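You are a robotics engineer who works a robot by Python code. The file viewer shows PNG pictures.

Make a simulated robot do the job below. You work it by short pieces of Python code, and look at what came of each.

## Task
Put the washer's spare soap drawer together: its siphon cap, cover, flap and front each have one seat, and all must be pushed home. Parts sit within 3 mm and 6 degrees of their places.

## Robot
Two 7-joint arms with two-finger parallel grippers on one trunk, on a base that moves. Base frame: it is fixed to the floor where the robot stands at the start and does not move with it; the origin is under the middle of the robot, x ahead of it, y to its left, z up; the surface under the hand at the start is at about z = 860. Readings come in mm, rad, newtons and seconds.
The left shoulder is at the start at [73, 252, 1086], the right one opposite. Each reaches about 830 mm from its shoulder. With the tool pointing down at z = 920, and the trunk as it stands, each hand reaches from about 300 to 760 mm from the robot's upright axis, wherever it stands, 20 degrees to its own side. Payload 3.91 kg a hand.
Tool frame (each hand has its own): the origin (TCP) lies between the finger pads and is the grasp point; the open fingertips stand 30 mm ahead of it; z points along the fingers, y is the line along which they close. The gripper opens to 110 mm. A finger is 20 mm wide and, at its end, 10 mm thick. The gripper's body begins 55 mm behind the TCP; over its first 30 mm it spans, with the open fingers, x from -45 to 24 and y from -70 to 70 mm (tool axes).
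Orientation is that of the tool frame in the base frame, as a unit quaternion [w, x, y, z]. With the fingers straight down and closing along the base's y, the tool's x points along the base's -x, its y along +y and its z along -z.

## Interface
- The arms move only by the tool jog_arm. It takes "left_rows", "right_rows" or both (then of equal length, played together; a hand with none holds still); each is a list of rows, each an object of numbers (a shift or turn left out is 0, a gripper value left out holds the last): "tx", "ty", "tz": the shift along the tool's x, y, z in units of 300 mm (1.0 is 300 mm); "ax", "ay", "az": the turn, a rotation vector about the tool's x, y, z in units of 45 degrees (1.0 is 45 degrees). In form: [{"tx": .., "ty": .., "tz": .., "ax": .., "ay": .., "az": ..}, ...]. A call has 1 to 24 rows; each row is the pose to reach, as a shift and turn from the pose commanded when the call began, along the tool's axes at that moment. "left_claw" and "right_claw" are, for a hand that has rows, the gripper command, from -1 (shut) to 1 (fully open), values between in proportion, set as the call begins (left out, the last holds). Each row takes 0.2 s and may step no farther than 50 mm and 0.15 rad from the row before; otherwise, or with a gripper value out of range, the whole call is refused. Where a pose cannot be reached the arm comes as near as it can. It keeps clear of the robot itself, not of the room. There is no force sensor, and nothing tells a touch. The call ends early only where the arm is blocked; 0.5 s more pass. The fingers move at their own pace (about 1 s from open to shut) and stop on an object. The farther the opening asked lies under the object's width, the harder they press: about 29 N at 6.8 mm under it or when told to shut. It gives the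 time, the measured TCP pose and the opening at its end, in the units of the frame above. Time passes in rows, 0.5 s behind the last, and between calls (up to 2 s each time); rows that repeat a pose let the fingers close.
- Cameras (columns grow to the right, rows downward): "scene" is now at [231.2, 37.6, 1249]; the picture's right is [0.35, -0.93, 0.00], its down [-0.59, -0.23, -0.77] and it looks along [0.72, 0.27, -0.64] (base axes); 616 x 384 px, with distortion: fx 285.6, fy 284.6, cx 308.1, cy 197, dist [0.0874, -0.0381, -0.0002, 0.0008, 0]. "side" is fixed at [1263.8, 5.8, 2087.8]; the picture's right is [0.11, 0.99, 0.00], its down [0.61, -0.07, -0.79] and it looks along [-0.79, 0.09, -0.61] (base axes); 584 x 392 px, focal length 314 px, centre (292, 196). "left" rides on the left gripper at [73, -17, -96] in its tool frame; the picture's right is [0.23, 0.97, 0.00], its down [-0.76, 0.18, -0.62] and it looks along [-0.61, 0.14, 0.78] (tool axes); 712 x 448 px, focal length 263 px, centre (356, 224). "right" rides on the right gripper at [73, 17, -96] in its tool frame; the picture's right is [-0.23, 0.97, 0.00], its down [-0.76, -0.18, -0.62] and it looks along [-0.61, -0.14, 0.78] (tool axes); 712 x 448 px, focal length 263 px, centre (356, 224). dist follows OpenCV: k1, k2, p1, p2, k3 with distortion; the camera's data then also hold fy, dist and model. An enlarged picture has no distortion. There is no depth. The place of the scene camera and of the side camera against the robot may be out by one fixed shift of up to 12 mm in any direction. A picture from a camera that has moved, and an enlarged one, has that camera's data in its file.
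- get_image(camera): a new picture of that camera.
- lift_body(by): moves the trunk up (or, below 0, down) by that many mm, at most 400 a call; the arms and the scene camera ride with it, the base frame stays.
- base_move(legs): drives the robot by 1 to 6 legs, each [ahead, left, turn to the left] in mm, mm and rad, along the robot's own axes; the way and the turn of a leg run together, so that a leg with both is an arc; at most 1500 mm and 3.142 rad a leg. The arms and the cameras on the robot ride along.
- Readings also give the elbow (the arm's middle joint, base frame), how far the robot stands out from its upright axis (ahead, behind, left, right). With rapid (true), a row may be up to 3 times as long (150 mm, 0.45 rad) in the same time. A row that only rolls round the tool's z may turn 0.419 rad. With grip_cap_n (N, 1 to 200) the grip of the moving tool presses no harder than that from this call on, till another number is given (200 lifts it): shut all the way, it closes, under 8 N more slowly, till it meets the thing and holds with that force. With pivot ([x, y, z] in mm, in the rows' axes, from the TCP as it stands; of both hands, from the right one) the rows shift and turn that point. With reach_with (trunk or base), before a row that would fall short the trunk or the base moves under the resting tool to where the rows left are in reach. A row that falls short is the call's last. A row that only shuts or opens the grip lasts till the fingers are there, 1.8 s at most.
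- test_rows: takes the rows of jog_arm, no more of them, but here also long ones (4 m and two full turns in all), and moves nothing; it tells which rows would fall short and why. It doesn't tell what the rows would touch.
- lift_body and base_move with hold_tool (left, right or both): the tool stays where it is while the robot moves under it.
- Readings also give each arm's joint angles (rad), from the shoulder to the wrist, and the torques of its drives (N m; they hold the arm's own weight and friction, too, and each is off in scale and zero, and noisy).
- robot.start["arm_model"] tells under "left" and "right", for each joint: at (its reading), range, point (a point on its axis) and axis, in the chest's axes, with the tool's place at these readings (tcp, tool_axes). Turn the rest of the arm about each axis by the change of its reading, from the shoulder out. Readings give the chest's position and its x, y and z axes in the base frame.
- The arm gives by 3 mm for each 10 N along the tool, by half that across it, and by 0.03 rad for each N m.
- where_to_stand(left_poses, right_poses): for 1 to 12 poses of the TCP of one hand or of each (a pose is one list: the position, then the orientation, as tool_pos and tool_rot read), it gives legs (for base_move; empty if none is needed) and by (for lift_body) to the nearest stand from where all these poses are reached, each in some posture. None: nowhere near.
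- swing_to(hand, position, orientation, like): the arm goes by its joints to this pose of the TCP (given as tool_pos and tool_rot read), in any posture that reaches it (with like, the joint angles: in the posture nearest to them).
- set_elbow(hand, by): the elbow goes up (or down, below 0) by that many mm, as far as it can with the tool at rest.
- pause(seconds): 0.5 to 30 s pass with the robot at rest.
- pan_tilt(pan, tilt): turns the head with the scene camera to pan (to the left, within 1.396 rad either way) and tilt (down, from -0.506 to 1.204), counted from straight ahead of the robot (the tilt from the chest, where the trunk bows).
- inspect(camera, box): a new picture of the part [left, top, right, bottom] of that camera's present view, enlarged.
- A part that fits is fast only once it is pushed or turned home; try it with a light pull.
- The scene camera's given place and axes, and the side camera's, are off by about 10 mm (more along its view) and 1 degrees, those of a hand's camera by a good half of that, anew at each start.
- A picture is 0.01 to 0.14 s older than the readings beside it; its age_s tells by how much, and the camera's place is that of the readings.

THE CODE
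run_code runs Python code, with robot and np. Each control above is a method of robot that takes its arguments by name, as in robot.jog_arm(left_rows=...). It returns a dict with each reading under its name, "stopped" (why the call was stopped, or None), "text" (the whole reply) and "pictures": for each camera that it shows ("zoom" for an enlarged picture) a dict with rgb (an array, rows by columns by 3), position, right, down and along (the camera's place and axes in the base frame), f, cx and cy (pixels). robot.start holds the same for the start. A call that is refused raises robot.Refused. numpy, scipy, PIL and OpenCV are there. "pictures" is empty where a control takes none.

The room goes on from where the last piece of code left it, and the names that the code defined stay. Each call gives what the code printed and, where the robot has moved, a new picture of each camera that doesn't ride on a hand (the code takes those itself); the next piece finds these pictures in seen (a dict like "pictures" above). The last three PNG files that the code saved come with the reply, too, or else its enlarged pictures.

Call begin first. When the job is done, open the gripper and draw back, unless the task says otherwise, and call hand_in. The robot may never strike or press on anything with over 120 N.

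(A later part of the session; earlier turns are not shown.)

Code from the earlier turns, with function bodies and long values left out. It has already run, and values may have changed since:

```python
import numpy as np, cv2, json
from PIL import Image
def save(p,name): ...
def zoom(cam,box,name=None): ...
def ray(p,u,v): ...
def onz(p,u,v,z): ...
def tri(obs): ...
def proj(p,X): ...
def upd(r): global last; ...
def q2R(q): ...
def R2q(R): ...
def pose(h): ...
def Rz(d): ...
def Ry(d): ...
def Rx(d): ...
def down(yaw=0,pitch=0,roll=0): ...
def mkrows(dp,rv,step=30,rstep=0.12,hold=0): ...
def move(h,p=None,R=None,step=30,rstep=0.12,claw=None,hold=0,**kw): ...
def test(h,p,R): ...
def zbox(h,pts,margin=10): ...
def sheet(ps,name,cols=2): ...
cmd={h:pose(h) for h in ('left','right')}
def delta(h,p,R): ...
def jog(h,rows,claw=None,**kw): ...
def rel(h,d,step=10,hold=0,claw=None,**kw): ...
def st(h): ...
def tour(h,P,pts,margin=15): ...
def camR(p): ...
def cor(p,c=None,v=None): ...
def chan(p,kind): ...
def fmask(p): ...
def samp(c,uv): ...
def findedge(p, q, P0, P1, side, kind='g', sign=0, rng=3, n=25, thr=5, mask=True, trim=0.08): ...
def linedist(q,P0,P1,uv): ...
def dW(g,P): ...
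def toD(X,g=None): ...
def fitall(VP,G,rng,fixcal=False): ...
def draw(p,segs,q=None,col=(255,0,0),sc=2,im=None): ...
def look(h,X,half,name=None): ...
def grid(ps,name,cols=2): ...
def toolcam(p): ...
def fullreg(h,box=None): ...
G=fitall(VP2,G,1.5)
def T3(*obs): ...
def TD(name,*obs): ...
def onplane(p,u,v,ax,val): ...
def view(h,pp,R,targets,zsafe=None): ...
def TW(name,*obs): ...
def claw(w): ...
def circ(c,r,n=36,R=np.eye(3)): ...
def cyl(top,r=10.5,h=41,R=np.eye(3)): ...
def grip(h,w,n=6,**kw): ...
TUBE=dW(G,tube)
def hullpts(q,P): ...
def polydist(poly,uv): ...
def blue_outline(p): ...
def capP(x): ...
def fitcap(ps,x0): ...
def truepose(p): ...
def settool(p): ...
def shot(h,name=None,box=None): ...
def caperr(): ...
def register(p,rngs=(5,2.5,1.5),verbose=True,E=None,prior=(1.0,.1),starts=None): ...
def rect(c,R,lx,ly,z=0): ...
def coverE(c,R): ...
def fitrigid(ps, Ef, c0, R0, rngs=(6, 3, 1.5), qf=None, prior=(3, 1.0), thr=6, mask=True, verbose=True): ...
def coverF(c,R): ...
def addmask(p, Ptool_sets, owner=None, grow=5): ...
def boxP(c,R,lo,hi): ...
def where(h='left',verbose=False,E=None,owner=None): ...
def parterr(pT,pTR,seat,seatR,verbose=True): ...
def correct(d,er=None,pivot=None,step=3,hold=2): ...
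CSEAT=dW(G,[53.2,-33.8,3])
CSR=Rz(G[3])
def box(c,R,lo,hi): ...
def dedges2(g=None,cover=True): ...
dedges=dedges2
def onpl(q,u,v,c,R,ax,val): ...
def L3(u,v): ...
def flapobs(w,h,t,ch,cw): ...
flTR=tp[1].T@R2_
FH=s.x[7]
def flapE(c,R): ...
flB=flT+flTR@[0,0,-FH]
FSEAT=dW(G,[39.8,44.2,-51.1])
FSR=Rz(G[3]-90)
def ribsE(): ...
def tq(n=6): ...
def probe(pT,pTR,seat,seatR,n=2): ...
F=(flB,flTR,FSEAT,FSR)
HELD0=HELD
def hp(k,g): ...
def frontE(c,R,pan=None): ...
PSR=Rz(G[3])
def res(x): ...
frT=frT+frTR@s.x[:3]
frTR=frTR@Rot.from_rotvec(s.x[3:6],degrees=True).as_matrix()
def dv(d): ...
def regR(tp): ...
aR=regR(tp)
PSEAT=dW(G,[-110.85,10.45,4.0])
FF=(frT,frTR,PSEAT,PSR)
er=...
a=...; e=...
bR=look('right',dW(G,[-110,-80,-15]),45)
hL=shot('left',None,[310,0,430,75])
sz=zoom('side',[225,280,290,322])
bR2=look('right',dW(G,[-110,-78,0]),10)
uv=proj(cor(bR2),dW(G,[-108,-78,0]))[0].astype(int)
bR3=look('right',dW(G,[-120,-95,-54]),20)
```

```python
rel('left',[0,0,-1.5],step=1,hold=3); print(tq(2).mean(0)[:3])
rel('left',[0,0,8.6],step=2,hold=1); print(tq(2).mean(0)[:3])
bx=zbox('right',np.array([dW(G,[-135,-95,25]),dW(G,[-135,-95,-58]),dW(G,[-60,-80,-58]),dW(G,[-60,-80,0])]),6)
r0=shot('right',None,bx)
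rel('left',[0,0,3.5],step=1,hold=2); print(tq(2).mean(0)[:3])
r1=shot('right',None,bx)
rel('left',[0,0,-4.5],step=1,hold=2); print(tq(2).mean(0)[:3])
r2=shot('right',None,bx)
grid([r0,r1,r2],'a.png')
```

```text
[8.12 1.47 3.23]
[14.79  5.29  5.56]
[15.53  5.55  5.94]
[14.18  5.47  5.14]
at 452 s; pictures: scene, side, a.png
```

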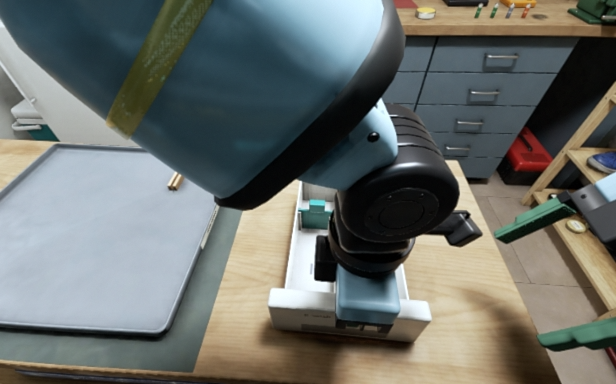

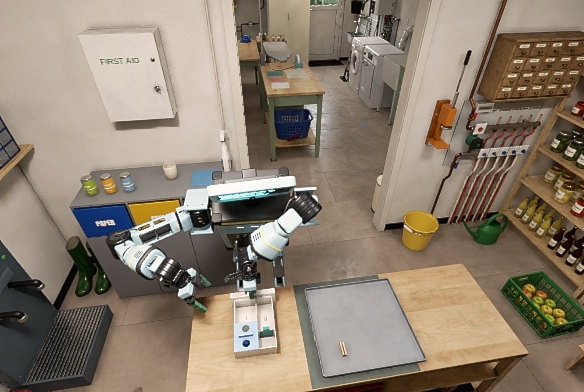

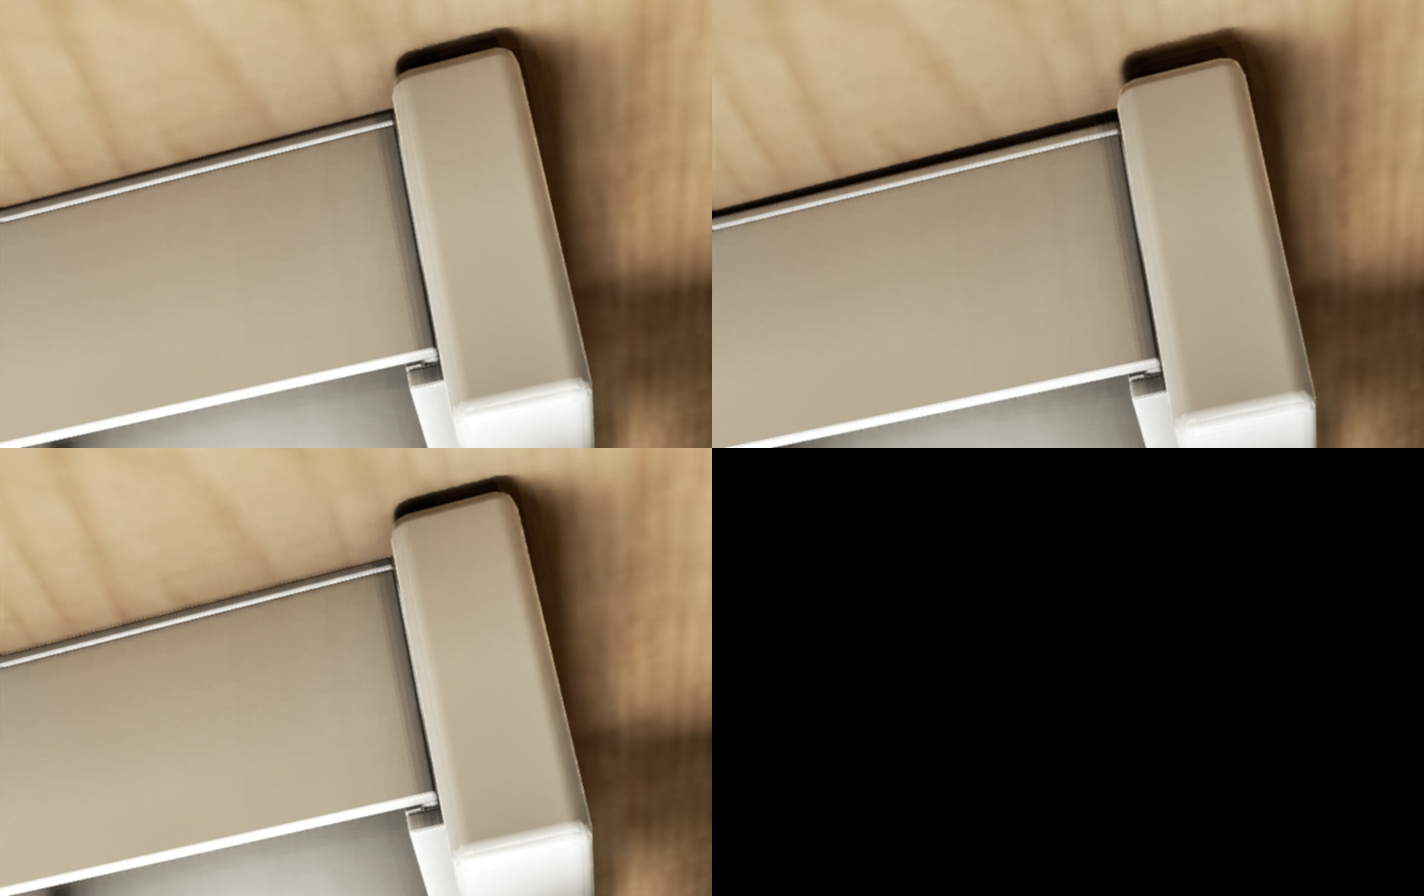

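```python
grip('left',42,n=5); HELD=[]
rel('left',[0,0,35],step=8); rel('left',[0,0,45],step=15); st('left')
move('right',[560,-300,1060],down(90,-30))
move('left',[540,-20,1030],down(2.6),claw=1)
t=test('left',[560,-20,985],down(2.6,-12)); print(t)
move('left',[560,-20,990],down(2.6,-12),step=10,hold=3); st('left')
def dedges3(g=None):
    E=dedges2(); return [e for i,e in enumerate(E) if i not in (2,6)]
dedges=dedges3
a,tp=where('left',True)
b=look('left',FSEAT+[0,0,25],45); b['v']=a['v']
b2=look('left',FSEAT+[0,0,2],15); b2['v']=a['v']
Ef=flapE(FSEAT+[0,0,FH],FSR)
grid([draw(a,dedges(),sc=1),b,b2,draw(b,Ef+ribsE(),sc=1)],'a.png')
```

```text
left [ 461.1  -74.  1031.4] ypr [91.94 -0.32 -0.01] | meas-cmd [ 1.13 -0.65 -0.89] [-0.19  0.02 -0.06] w 42.2 q [ 2.87  0.05 -2.08  1.86  2.34 -1.05  2.99] t 455.8
every row is in reach
left [559.7 -20.6 988.7] ypr [  2.5  -11.95   0.31] | meas-cmd [-0.3 -0.6 -1.3] [ 0.31  0.06 -0.03] w 110.0 q [ 2.53  0.27 -1.96  1.82  1.75 -1.22  1.52] t 461.9
reg [ 0.96  2.21  1.52 -0.03  0.01  0.18] [20, 32, 40, 21, 20, 40, 29, 1, 18, 32, 11, 0] med 0.29 score 155
at 462 s; pictures: scene, side, a.png
```

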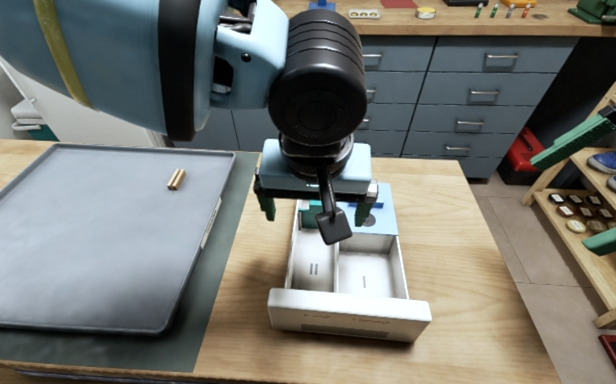

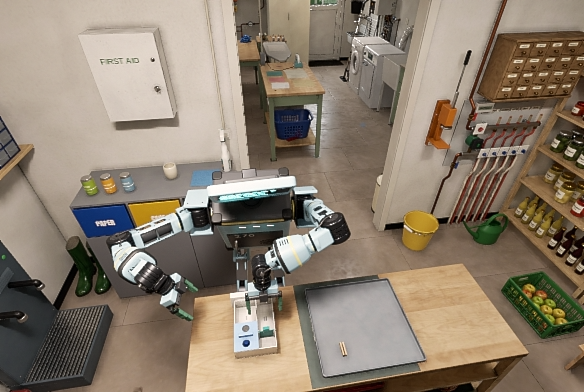

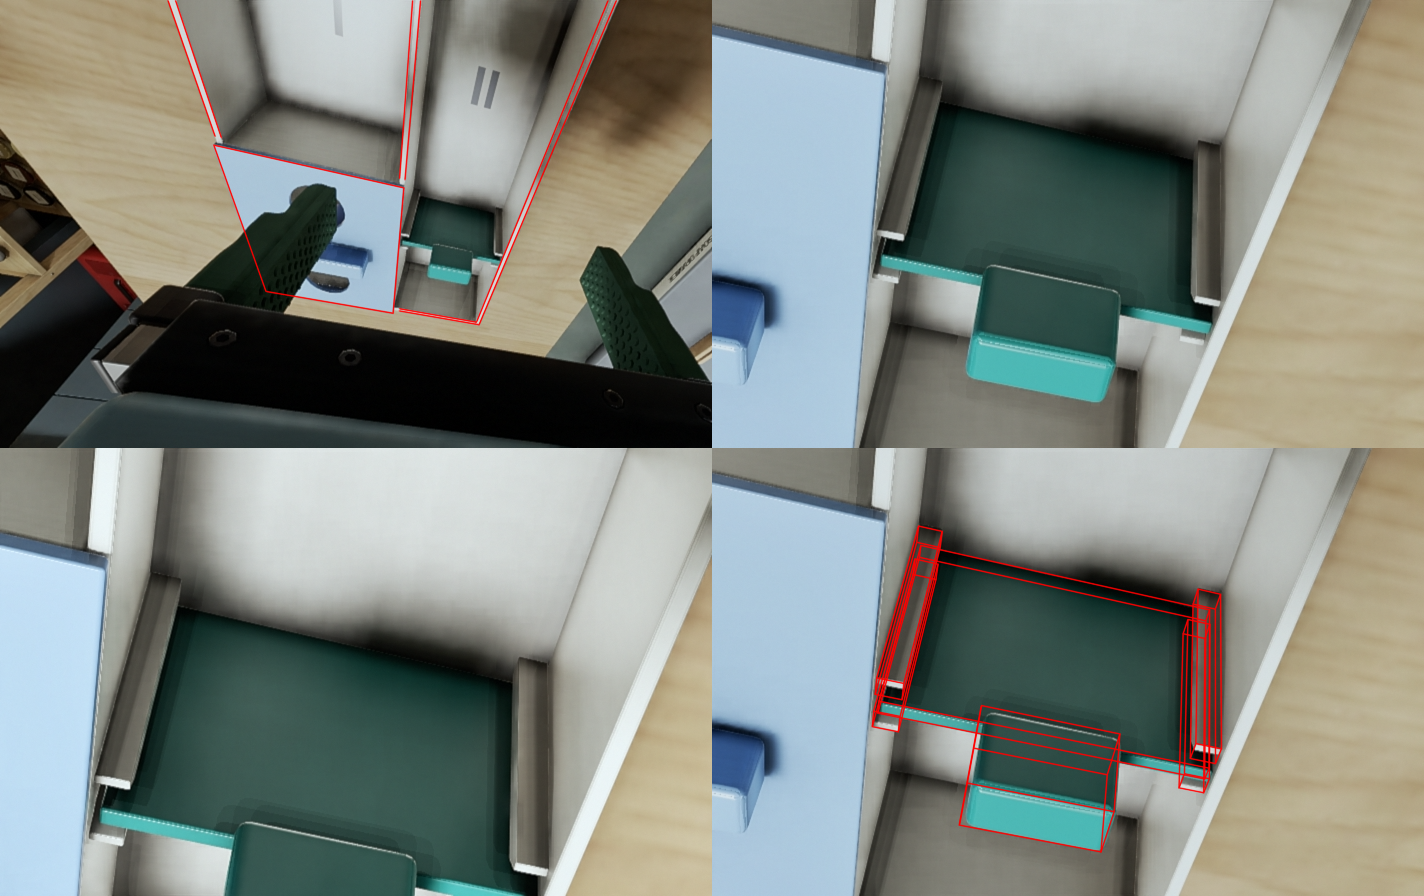

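```python
move('left',[580,-20,1030],down(2.6),claw=claw(28))
Rt=FSR@flTR.T; Pf=FSEAT-Rt@flB
move('left',Pf+[0,0,70],Rt)
move('left',Pf+[-1,-2,26],Rt,step=10,hold=2); e,er,a=parterr(*F)
correct([-e[0],-e[1],-e[2]+0.3],er*.5,flB,step=5); e,er,a=parterr(*F)
grip('left',0,n=6,grip_cap_n=28); HELD=HELD0; st('left')
e0,T,a=probe(*F)
rel('left',[0,0,-9],step=1.5); probe(*F)
rel('left',[0,0,9],step=2); probe(*F)
rel('left',[0,0,3],step=1); e1,T,a=probe(*F)
rel('left',[0,0,-4],step=1); probe(*F)
rel('left',[0,0,-6],step=1.5); probe(*F)
rel('left',[0,0,6],step=1.5); e1,T,a=probe(*F)
save(a,'a.png')
```

```text
reg [-0.79  2.54 -1.09 -0.04  0.06  0.16] [0, 20, 40, 0, 13, 40, 39, 19, 0, 4, 9, 4] med 0.26 score 108
err [-0.34  0.55 26.83] rot [-0.22  0.08  0.35] true-cmd [0.76 2.86 0.83] tq [19.52, 0.4, 8.68]
reg [-0.28  1.05  0.02 -0.05  0.06  0.17] [0, 22, 40, 0, 17, 40, 39, 28, 0, 3, 6, 4] med 0.19 score 141
err [0.69 0.09 0.38] rot [ 0.18 -0.03  0.06] true-cmd [1.36 2.55 0.91] tq [19.35, 0.43, 8.6]
left [621.2 -18.7 945.7] ypr [-87.57   0.32   0.17] | meas-cmd [0.81 0.26 0.88] [ 0.23 -0.01  0.05] w 11.2 q [ 2.21  0.22 -1.8   1.42  1.76 -1.41 -0.37] t 471.1
z 0.18 lag 0.71  J1 19.84 J3 8.54  xy [ 0.49 -0.03] rot [ 0.16 -0.04  0.04]
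z 0.10 lag 9.63  J1 12.35 J3 3.92  xy [ 0.4  -0.07] rot [ 0.23 -0.31  0.16]
z 0.36 lag 0.90  J1 19.82 J3 8.71  xy [0.31 0.01] rot [ 0.3  -0.06  0.07]
z 2.68 lag 0.22  J1 19.73 J3 8.71  xy [ 0.42 -0.22] rot [ 0.12 -0.12  0.07]
z 0.18 lag 1.72  J1 19.02 J3 8.14  xy [0.23 0.06] rot [ 0.25 -0.11  0.02]
z 0.11 lag 7.64  J1 13.04 J3 4.88  xy [ 0.31 -0.19] rot [ 0.31 -0.23  0.08]
z 0.19 lag 1.72  J1 18.29 J3 7.87  xy [ 0.23 -0.22] rot [ 0.28 -0.09  0.01]
at 485 s; pictures: scene, side, a.png
```

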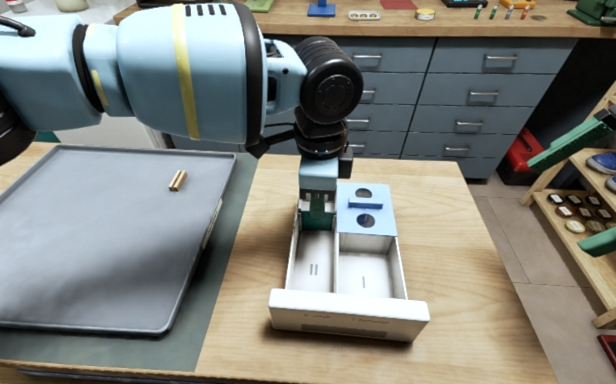

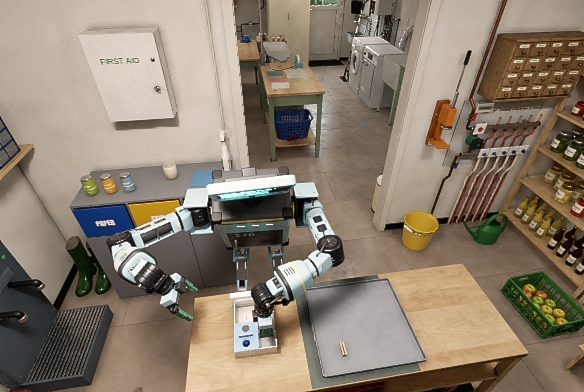

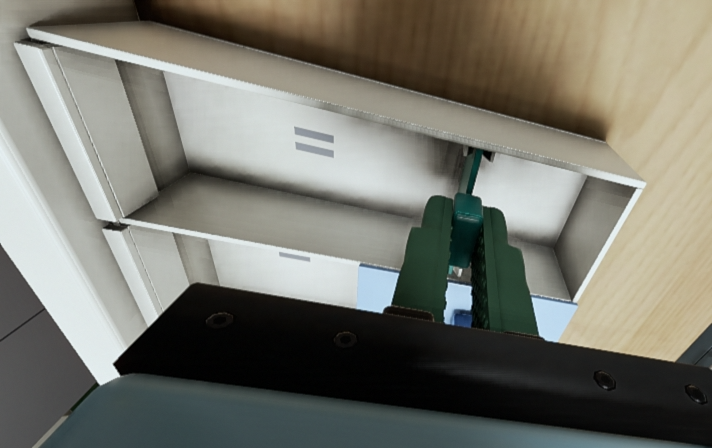

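```python
grip('left',28,n=5); HELD=[]
rel('left',[0,0,30],step=8); rel('left',[0,0,70],step=20,claw=1)
move('left',[550,-40,1060],down(-60),hold=2)
a,tp=where('left',True)
PS=dW(G,[-109.9,10.45,4.3])
ALL=flapE(FSEAT+[0,0,FH],FSR)+coverE(CSEAT,CSR)+frontE(PS,PSR)+circ(TUBE+[0,0,8.6],8.8)
Image.fromarray(draw(a,ALL)).save('a.png')
move('left',[520,230,1110],down(0)); move('right',[510,-330,1110],down(0),claw=1)
upd(robot.pause(seconds=3)); st('left'); st('right')
zoom('scene',[240,150,460,360],'b.png'); zoom('side',[215,280,305,365],'c.png')
```

```text
reg [ 0.27  1.68 -1.4  -0.06  0.14  0.23] [27, 15, 18, 28, 19, 17, 40, 13, 40, 40, 31, 34] med 0.22 score 200
left [ 519.8  229.6 1112.6] ypr [-0.11  0.11  0.23] | meas-cmd [-0.2 -0.4  2.6] [ 0.23  0.11 -0.11] w 110.2 q [ 2.64  0.97 -1.81  1.94  1.98 -1.7   0.95] t 498.8
right [ 508.7 -329.4 1109.4] ypr [ 0.11 -0.11 -0.  ] | meas-cmd [-1.3  0.6 -0.6] [-0.   -0.11  0.11] w 109.6 q [ 2.32  1.   -1.4   1.98  1.88 -1.88  1.04] t 498.8
at 499 s; pictures: scene, side, a.png, b.png, c.png
```

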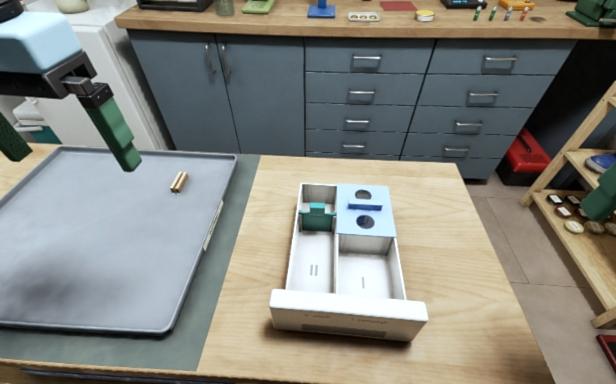

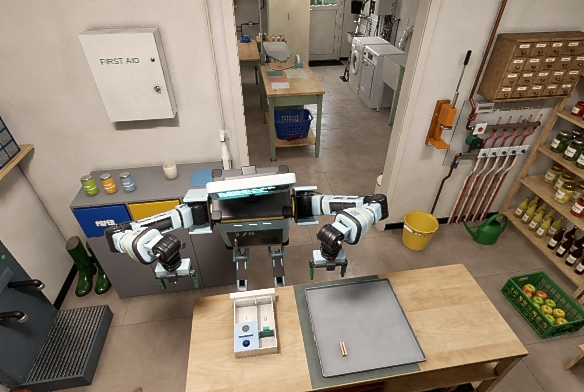

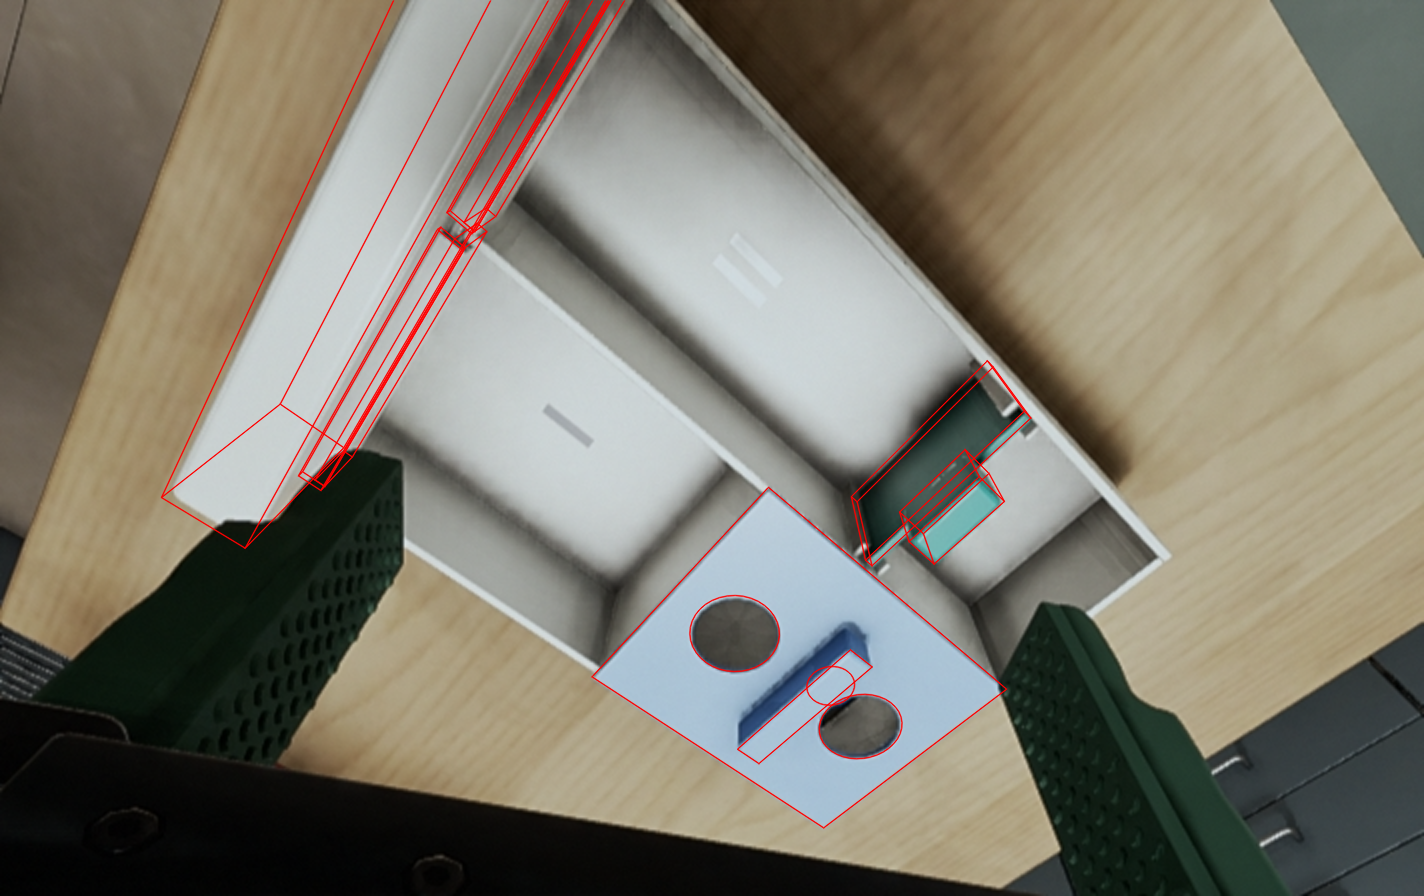

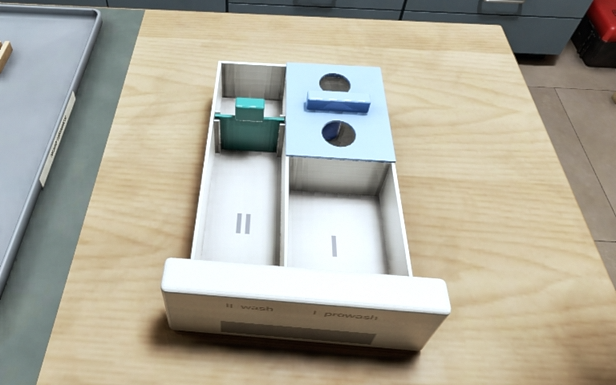

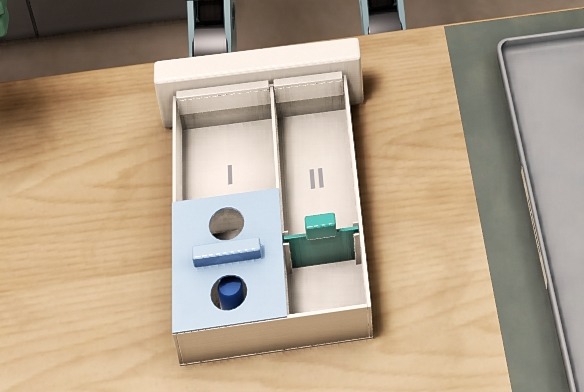

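Request:
hand_in()

```text
Handed in.
```

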